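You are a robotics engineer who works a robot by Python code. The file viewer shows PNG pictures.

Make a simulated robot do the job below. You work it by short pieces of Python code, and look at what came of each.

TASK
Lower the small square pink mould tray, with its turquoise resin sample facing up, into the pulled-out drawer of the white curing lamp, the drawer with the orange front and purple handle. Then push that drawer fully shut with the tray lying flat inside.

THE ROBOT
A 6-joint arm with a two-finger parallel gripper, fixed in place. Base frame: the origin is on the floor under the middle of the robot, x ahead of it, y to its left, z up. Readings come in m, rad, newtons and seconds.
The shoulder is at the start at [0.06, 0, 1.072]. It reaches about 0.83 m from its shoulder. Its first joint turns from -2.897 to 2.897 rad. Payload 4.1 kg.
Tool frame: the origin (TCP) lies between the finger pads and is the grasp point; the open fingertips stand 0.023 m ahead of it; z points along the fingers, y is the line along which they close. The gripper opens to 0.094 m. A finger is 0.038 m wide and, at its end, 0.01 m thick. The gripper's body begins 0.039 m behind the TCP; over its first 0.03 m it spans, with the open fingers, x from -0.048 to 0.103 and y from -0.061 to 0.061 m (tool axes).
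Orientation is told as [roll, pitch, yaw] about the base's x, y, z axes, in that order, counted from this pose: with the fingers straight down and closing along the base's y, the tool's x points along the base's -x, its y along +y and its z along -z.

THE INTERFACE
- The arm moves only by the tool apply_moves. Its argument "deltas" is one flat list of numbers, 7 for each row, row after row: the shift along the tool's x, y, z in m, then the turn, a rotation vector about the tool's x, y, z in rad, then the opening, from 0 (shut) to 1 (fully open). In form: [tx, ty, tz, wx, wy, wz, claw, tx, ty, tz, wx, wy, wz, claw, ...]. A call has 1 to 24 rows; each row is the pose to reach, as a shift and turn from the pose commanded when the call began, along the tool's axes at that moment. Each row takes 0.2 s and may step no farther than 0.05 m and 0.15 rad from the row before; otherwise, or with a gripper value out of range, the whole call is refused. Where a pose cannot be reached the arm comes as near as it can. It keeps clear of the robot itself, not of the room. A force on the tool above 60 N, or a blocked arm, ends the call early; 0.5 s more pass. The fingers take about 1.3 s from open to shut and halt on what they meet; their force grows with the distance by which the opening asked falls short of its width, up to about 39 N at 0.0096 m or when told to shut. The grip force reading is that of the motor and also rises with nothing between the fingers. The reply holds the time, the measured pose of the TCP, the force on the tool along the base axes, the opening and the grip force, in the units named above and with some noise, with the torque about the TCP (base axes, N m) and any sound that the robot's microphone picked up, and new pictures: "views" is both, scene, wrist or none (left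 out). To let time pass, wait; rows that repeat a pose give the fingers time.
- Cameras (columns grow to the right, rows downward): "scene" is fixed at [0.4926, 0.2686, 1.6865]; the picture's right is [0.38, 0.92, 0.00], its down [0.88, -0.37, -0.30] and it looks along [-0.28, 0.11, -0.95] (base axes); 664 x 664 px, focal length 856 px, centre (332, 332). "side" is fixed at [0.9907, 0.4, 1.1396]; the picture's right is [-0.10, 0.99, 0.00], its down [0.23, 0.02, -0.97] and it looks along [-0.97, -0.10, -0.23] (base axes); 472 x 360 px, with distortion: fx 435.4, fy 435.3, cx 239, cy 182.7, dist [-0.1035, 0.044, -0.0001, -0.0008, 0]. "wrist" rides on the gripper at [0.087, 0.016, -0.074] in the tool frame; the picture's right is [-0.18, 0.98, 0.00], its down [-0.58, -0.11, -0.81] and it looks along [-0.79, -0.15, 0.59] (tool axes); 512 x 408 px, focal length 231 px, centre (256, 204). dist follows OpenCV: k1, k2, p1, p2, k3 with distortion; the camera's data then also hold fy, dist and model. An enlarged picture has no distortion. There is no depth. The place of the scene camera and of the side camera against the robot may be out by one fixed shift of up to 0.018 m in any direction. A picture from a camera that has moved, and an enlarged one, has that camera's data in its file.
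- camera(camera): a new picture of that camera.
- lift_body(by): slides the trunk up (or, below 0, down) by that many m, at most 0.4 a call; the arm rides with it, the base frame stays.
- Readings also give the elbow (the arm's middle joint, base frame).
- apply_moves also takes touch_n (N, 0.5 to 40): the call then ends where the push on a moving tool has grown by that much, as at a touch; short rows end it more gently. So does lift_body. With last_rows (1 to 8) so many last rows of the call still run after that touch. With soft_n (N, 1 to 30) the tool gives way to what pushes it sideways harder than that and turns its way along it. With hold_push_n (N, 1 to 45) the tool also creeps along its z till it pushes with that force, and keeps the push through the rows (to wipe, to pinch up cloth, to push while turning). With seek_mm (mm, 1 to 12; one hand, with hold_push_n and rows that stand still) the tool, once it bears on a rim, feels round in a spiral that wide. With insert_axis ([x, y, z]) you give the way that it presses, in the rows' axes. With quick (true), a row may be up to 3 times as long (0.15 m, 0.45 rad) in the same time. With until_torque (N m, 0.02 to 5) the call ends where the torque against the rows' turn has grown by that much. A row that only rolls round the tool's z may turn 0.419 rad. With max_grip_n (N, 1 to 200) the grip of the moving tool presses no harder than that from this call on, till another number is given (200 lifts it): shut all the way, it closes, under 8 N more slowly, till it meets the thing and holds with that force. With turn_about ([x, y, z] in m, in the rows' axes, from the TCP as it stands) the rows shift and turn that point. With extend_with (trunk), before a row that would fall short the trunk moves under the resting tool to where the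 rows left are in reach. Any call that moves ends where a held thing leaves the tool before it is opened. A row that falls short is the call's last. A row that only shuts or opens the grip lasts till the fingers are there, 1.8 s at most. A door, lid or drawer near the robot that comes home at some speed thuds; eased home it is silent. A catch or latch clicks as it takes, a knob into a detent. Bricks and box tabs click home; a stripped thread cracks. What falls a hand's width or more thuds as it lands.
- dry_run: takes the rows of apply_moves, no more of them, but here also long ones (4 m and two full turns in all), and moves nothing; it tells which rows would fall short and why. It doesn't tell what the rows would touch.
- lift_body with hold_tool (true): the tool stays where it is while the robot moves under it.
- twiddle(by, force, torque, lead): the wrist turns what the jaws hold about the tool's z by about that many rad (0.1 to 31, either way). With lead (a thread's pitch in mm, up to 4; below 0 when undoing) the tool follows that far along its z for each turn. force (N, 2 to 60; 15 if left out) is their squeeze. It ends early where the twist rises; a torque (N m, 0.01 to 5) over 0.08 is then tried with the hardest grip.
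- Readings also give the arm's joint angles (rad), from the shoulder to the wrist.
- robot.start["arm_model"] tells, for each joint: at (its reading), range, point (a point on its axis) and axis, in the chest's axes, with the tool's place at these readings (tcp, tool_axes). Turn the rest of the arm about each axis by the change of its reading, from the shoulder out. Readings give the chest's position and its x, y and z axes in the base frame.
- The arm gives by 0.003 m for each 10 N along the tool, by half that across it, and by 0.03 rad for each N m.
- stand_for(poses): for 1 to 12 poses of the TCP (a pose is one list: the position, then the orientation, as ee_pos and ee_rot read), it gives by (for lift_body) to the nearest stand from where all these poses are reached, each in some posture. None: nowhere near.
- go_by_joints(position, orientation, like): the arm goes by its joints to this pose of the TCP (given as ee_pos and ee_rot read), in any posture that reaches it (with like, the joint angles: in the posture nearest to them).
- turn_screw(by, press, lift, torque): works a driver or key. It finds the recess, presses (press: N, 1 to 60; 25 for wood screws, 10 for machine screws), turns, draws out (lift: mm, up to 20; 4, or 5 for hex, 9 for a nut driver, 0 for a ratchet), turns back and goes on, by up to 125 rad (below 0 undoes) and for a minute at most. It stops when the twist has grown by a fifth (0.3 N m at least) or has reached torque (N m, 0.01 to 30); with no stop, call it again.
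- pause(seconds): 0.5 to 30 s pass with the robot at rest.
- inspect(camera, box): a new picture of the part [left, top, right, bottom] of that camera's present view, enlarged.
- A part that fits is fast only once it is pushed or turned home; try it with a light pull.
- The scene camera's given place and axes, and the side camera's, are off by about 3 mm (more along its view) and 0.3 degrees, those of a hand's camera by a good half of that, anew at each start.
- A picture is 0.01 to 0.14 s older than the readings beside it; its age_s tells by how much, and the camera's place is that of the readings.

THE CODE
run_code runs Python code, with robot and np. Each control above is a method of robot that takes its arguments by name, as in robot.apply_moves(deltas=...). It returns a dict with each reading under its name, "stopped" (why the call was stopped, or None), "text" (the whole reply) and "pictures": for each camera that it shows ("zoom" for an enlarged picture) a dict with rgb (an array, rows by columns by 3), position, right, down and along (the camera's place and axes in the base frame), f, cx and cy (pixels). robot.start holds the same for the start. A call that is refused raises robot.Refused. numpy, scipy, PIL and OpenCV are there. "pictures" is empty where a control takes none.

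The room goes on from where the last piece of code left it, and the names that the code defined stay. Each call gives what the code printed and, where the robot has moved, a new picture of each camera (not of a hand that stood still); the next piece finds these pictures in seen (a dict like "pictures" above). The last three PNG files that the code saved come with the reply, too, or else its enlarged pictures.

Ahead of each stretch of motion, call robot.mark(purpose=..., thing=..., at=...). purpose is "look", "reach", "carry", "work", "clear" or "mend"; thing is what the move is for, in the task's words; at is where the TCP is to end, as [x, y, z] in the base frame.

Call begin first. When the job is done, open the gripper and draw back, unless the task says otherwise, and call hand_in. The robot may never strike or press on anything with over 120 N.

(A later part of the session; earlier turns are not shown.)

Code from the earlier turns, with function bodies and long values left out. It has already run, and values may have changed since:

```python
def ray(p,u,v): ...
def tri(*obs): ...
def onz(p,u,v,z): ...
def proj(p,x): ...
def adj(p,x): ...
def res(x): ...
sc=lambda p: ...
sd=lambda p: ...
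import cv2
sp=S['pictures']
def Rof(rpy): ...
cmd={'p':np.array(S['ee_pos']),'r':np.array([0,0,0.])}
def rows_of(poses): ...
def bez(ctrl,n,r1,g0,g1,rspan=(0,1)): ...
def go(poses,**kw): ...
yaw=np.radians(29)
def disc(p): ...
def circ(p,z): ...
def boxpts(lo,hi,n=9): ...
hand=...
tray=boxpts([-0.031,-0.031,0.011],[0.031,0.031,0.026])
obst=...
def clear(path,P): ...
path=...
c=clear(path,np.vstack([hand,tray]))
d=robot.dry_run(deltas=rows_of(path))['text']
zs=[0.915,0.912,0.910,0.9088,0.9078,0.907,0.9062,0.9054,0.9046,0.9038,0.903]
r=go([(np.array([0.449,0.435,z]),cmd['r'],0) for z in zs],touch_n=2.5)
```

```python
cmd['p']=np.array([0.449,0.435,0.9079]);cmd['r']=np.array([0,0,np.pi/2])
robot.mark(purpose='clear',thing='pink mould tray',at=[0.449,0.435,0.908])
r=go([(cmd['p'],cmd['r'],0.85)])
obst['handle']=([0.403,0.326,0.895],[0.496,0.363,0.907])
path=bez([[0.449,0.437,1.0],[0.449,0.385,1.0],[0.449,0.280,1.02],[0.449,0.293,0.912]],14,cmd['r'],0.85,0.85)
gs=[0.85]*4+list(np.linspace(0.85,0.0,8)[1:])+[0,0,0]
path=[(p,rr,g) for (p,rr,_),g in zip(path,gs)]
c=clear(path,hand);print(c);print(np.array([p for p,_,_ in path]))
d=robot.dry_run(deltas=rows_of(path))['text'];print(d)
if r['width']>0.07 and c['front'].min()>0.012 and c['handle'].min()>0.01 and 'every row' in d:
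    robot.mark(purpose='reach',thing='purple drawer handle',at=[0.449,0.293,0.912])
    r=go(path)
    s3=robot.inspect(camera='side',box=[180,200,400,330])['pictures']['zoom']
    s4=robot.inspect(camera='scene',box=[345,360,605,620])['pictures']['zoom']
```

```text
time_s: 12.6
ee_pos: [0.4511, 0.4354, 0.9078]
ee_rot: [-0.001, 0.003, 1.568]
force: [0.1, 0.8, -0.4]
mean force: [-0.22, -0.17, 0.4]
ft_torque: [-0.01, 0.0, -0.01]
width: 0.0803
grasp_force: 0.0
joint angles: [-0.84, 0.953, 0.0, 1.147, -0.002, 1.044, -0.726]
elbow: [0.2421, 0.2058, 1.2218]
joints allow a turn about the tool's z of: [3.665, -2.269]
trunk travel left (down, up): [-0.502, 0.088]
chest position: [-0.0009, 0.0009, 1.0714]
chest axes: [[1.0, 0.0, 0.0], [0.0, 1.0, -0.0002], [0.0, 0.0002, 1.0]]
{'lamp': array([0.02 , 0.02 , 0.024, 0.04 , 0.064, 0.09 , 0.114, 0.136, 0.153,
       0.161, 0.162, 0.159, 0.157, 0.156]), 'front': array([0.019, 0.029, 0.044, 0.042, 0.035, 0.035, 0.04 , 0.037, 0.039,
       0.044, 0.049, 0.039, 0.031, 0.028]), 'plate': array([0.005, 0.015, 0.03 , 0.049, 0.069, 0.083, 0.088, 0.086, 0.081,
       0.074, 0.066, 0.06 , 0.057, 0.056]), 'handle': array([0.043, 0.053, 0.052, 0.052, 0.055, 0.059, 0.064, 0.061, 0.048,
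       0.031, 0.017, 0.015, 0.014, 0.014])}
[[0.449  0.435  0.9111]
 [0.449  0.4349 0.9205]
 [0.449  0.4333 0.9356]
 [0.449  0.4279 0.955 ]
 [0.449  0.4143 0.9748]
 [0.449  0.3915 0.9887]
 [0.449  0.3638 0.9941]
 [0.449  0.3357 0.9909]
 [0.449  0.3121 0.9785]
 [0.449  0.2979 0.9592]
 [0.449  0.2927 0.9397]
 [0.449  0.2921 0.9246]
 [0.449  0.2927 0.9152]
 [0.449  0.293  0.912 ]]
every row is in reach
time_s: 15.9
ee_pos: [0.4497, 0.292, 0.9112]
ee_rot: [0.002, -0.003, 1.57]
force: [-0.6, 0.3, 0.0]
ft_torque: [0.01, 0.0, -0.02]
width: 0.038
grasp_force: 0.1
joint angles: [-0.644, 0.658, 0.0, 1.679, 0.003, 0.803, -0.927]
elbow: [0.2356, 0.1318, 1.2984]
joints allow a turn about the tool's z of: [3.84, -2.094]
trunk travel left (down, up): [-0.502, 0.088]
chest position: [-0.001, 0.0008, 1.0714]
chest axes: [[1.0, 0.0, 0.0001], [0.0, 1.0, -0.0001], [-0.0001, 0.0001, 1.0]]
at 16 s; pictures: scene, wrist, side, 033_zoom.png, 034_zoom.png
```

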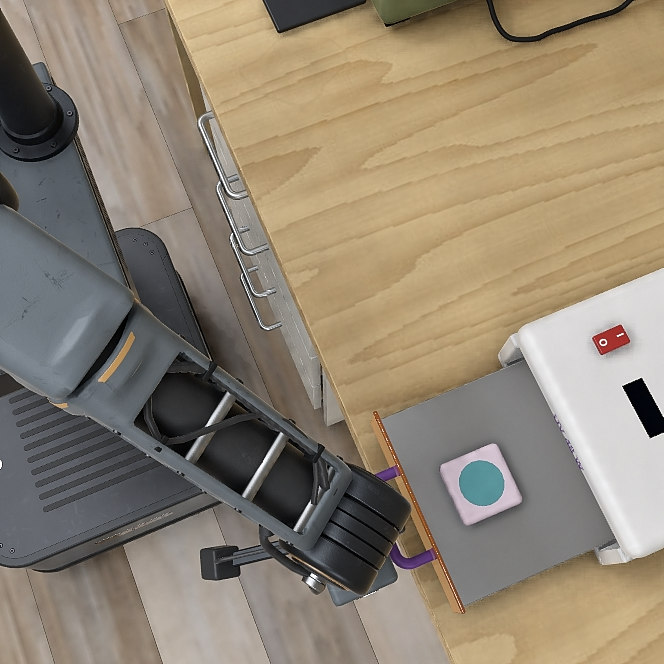

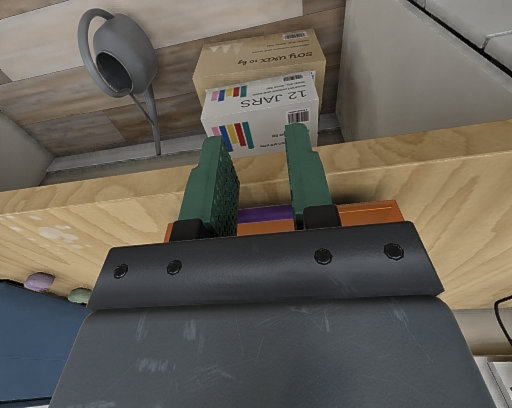

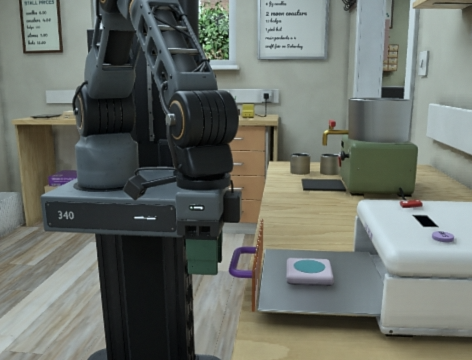

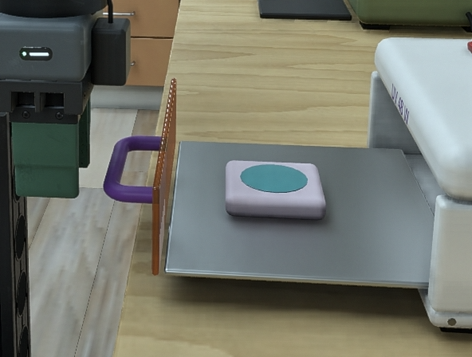

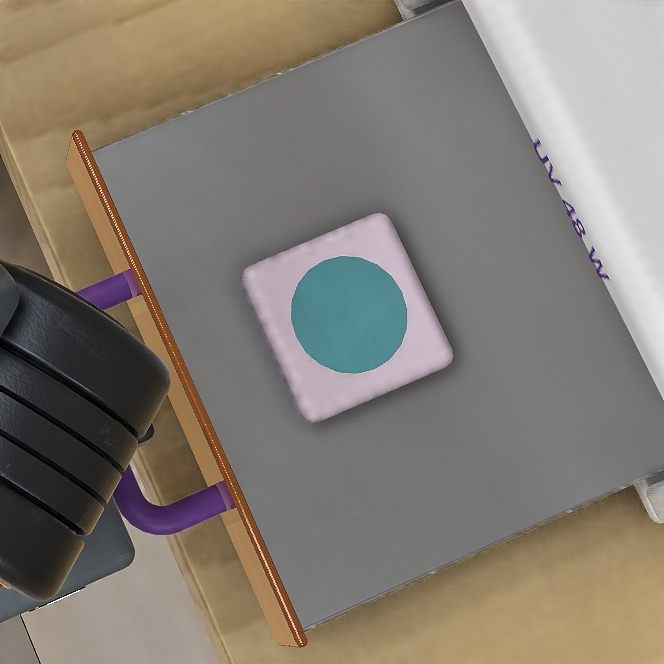

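```python
robot.mark(purpose='work',thing='curing lamp drawer',at=[0.449,0.446,0.912])
ys=list(np.linspace(0.293,0.430,21)[1:])
r=go([(np.array([0.449,y,0.912]),cmd['r'],0) for y in ys],touch_n=14)
s5=robot.inspect(camera='side',box=[280,190,420,340])['pictures']['zoom']
```

```text
time_s: 22.5
ee_pos: [0.4514, 0.4304, 0.9127]
ee_rot: [0.0, -0.001, 1.57]
force: [-0.7, -0.1, -0.8]
ft_torque: [-0.01, -0.03, -0.03]
width: 0.0002
grasp_force: 26.1
joint angles: [-0.834, 0.935, 0.0, 1.166, 0.0, 1.042, -0.735]
elbow: [0.2434, 0.2018, 1.2298]
joints allow a turn about the tool's z of: [3.665, -2.269]
trunk travel left (down, up): [-0.502, 0.088]
chest position: [-0.0009, 0.001, 1.0714]
chest axes: [[1.0, 0.0, 0.0], [0.0, 1.0, -0.0003], [0.0, 0.0003, 1.0]]
at 22 s; pictures: scene, wrist, side, 037_zoom.png
```

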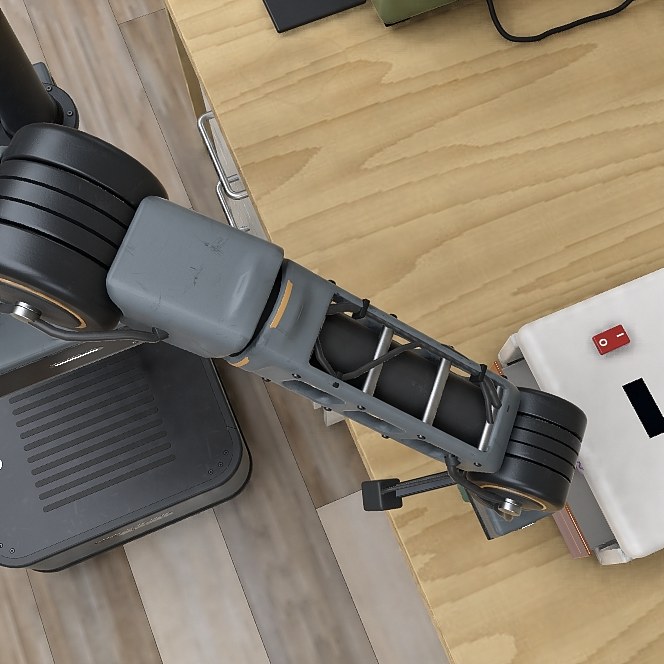

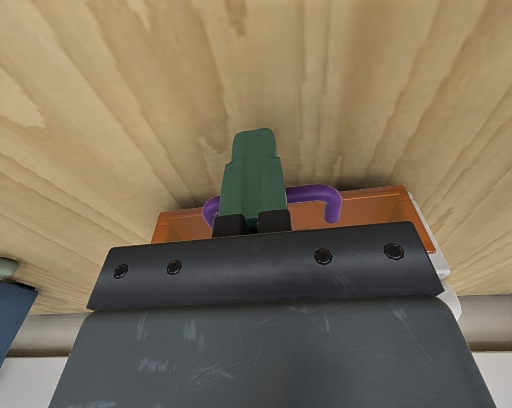

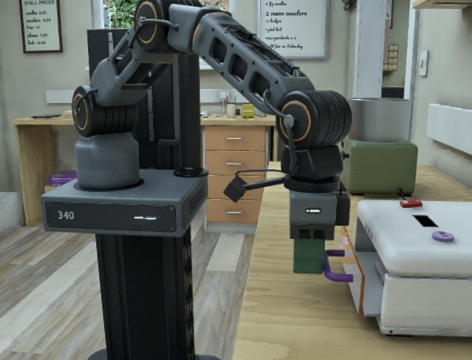

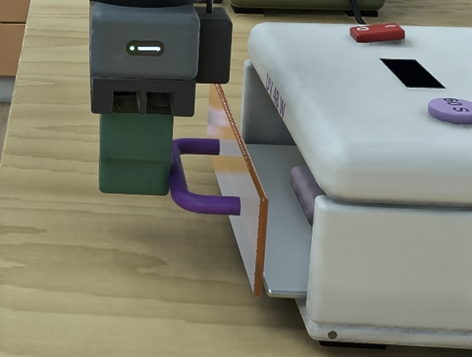

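```python
def onx(p,u,v,x):
    o,d=ray(p,u,v);return o+d*(x-o[0])/d[0]
print('front top far',onx(sd(s5),264,200,0.5423))
print('plate corner',onx(sd(s5),267,291,0.541))
print('wall front',onx(sd(s5),313,215,0.552),onx(sd(s5),307,300,0.552))
print('block',onx(sd(s5),229,82,0.465),onx(sd(s5),233,25,0.465))
print('lid edge',onx(sd(s5),275,105,0.45),onx(sd(s5),280,115,0.45))
print('tray edge',onx(sd(s5),305,200,0.481))
s6=robot.inspect(camera='scene',box=[544,470,664,590])['pictures']['zoom']
```

```text
front top far [0.5423 0.4852 0.929 ]
plate corner [0.541  0.4899 0.8813]
wall front [0.552  0.5055 0.9272] [0.552 0.506 0.884]
block [0.465  0.4784 0.9605] [0.465  0.4786 0.9922]
lid edge [0.45   0.5064 0.9429] [0.45   0.5095 0.9371]
tray edge [0.481  0.519  0.9014]
at 22 s; pictures: 039_zoom.png
```

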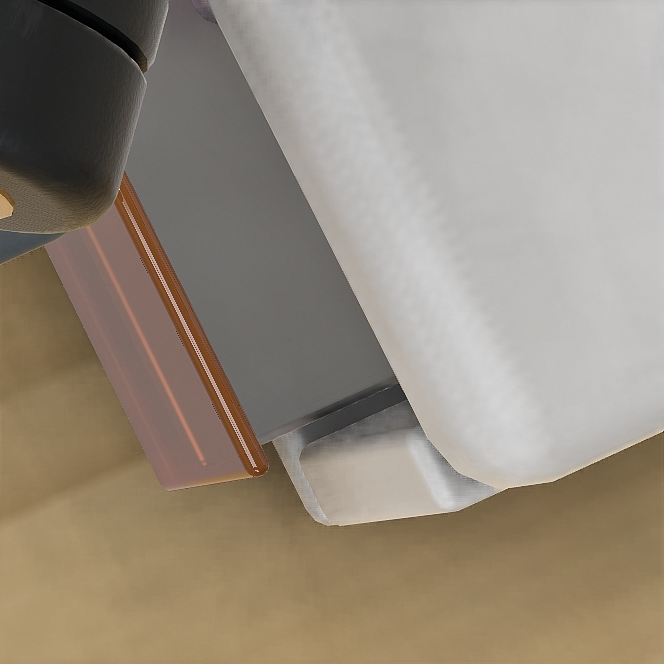

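```python
robot.mark(purpose='work',thing='curing lamp drawer',at=[0.449,0.449,0.912])
ys=[0.434,0.438,0.441,0.4435]+list(np.arange(0.445,0.4561,0.0011))
r=go([(np.array([0.449,y,0.912]),cmd['r'],0) for y in ys],touch_n=6)
s7=robot.inspect(camera='side',box=[280,190,420,340])['pictures']['zoom']
s8=robot.inspect(camera='scene',box=[544,470,664,590])['pictures']['zoom']
```

```text
time_s: 25.5
ee_pos: [0.452, 0.4503, 0.9134]
ee_rot: [0.0, -0.001, 1.57]
force: [0.3, -1.2, 0.3]
ft_torque: [-0.03, -0.02, 0.01]
width: 0.0002
grasp_force: 26.3
joint angles: [-0.855, 0.986, 0.0, 1.065, 0.0, 1.091, -0.714]
elbow: [0.2427, 0.2113, 1.2139]
joints allow a turn about the tool's z of: [3.665, -2.269]
trunk travel left (down, up): [-0.502, 0.088]
chest position: [-0.0009, 0.0008, 1.0714]
chest axes: [[1.0, 0.0, 0.0], [0.0, 1.0, -0.0001], [0.0, 0.0001, 1.0]]
heard: thud
stopped in row 12: the force on the tool changed by as much as was asked; the commanded pose now lies on the row's line, as far along as the tool got
at 25 s; pictures: scene, wrist, side, 041_zoom.png, 042_zoom.png
```

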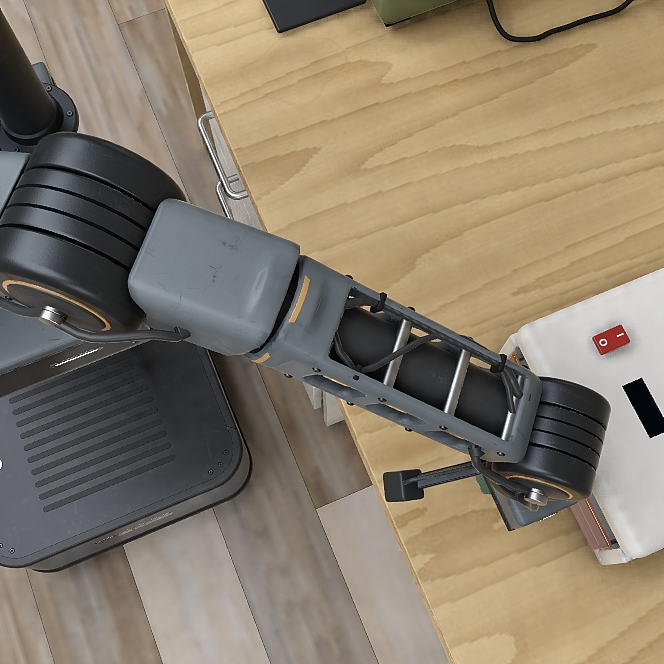

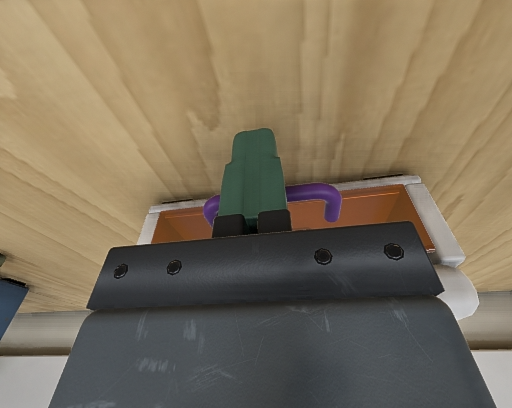

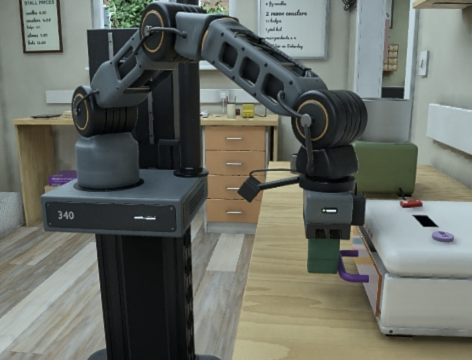

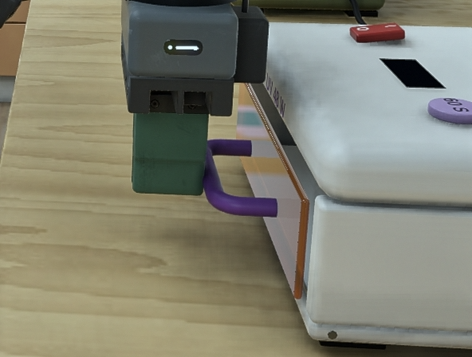

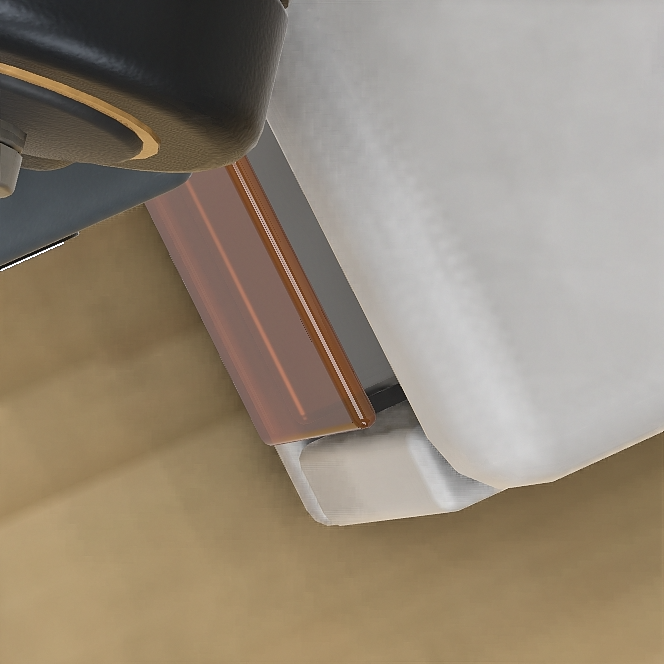

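```python
print('front top far',tri((sd(s7),304,200.5),(sc(s8),365,424)))
print('front bottom far',tri((sd(s7),298,296),(sc(s8),276,441)))
print('base front edge',onz(sc(s8),285,462,0.874),onx(sd(s7),302,322,0.55))
print('block',onx(sd(s7),267,82,0.465))
print('lamp shift px',cv2.phaseCorrelate(cv2.cvtColor(sp['scene']['rgb'][270:375,560:664],cv2.COLOR_RGB2GRAY).astype(np.float32),cv2.cvtColor(seen['scene']['rgb'][270:375,560:664],cv2.COLOR_RGB2GRAY).astype(np.float32)))
w2=robot.inspect(camera='wrist',box=[330,160,480,280])['pictures']['zoom']
```

```text
front top far (array([0.5426, 0.5037, 0.9299]), array([0.0003, 0.0003]))
front bottom far (array([0.5427, 0.5044, 0.8806]), array([0.0003, 0.0003]))
base front edge [0.5468 0.5066 0.874 ] [0.55   0.5051 0.8712]
block [0.465  0.4982 0.9611]
lamp shift px ((0.05094854527338555, -0.03368630422382779), 0.972879992141318)
at 25 s; pictures: 044_zoom.png
```

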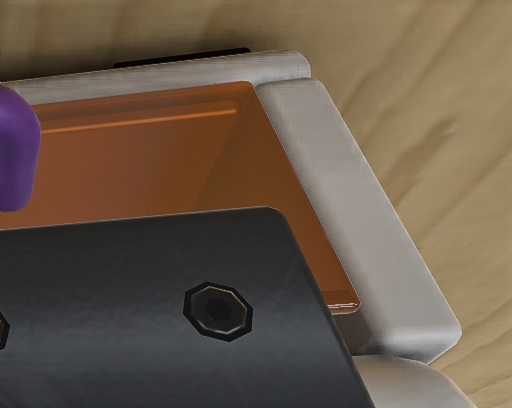

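```python
cmd['p']=np.array([0.449,0.4503,0.912]);cmd['r']=np.array([0,0,np.pi/2])
path=bez([[0.449,0.39,0.912],[0.44,0.33,0.94],[0.43,0.31,1.01]],10,cmd['r'],0,1)
path=[(p,rr,g) for (p,rr,_),g in zip(path,[0,0,0.2,0.4,0.6,0.8,1,1,1,1])]
robot.mark(purpose='clear',thing='curing lamp drawer',at=[0.43,0.31,1.01])
r=go(path)
a=robot.inspect(camera='scene',box=[440,330,664,590])['pictures']['zoom']
b=robot.inspect(camera='wrist',box=[170,110,370,250])['pictures']['zoom']
c=robot.inspect(camera='side',box=[280,190,420,340])['pictures']['zoom']
print('tray expected in wrist zoom',proj(b,[0.451,0.574,0.896]),'scene',proj(sc(a),[0.451,0.544,0.89]))
```

```text
time_s: 27.9
ee_pos: [0.4322, 0.3089, 1.0101]
ee_rot: [0.001, 0.001, 1.568]
force: [-0.2, -0.8, 0.8]
ft_torque: [0.02, 0.01, -0.01]
width: 0.0935
grasp_force: 0.0
joint angles: [-0.695, 0.487, 0.0, 1.632, -0.002, 1.025, -0.873]
elbow: [0.1974, 0.1143, 1.3298]
joints allow a turn about the tool's z of: [3.84, -2.094]
trunk travel left (down, up): [-0.502, 0.088]
chest position: [-0.0009, 0.0009, 1.0714]
chest axes: [[1.0, 0.0, 0.0], [0.0, 1.0, -0.0002], [0.0, 0.0002, 1.0]]
tray expected in wrist zoom [265.1538 349.5124] scene [469.9089 279.9428]
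at 28 s; pictures: scene, wrist, side, 046_zoom.png, 047_zoom.png, 048_zoom.png
```

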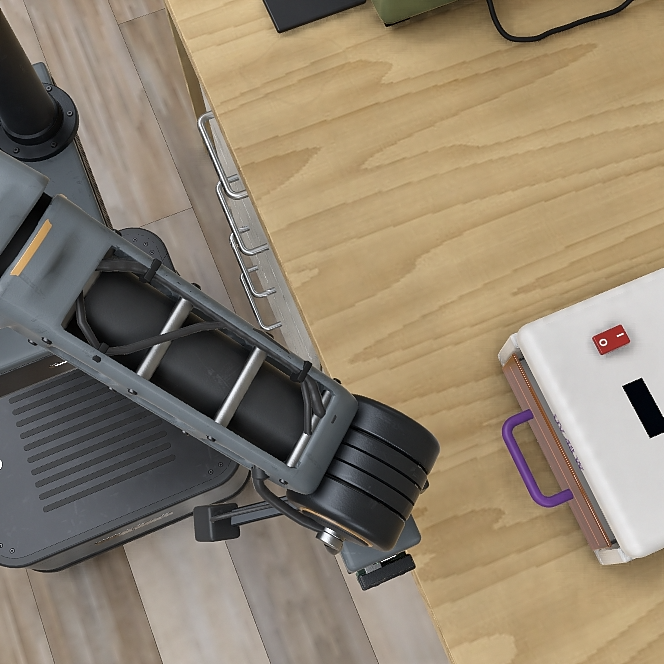

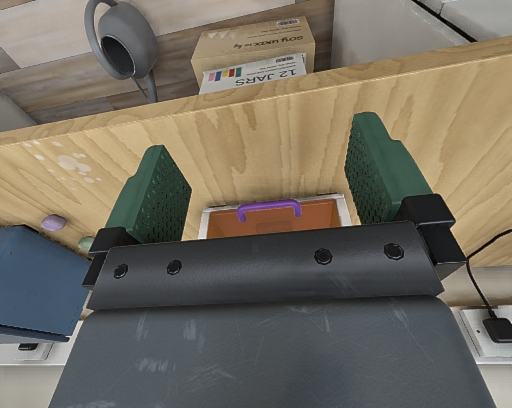

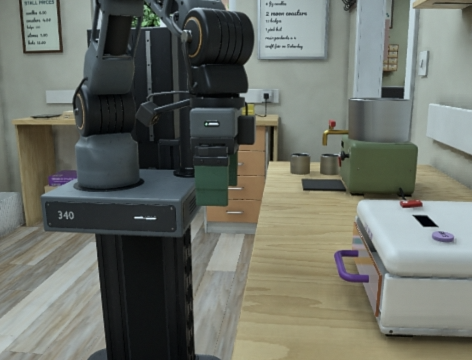

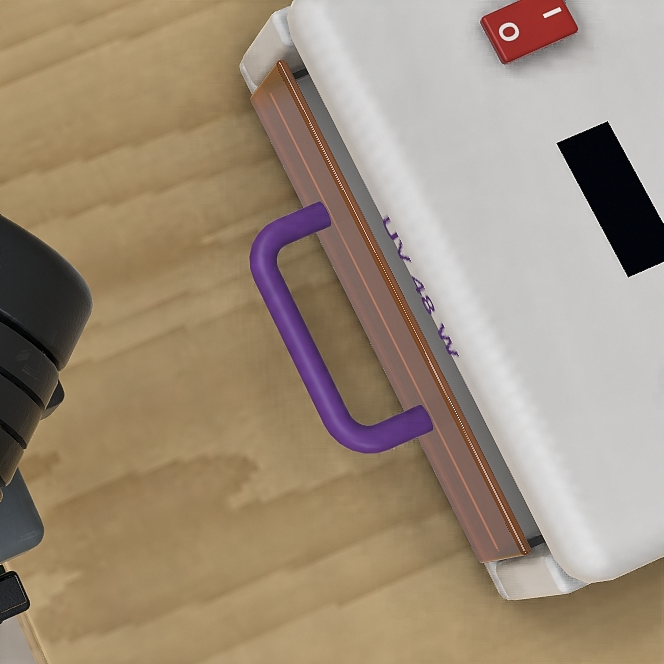

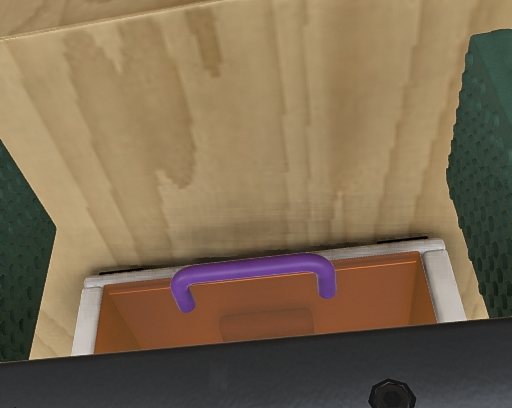

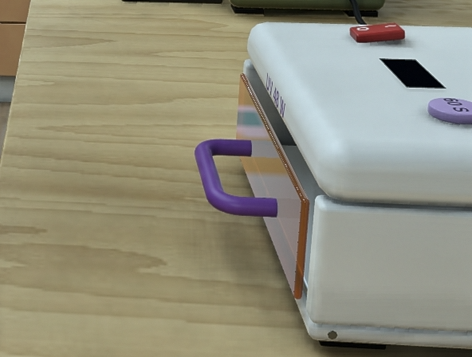

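Request:
hand_in()

```text
Handed in.
```

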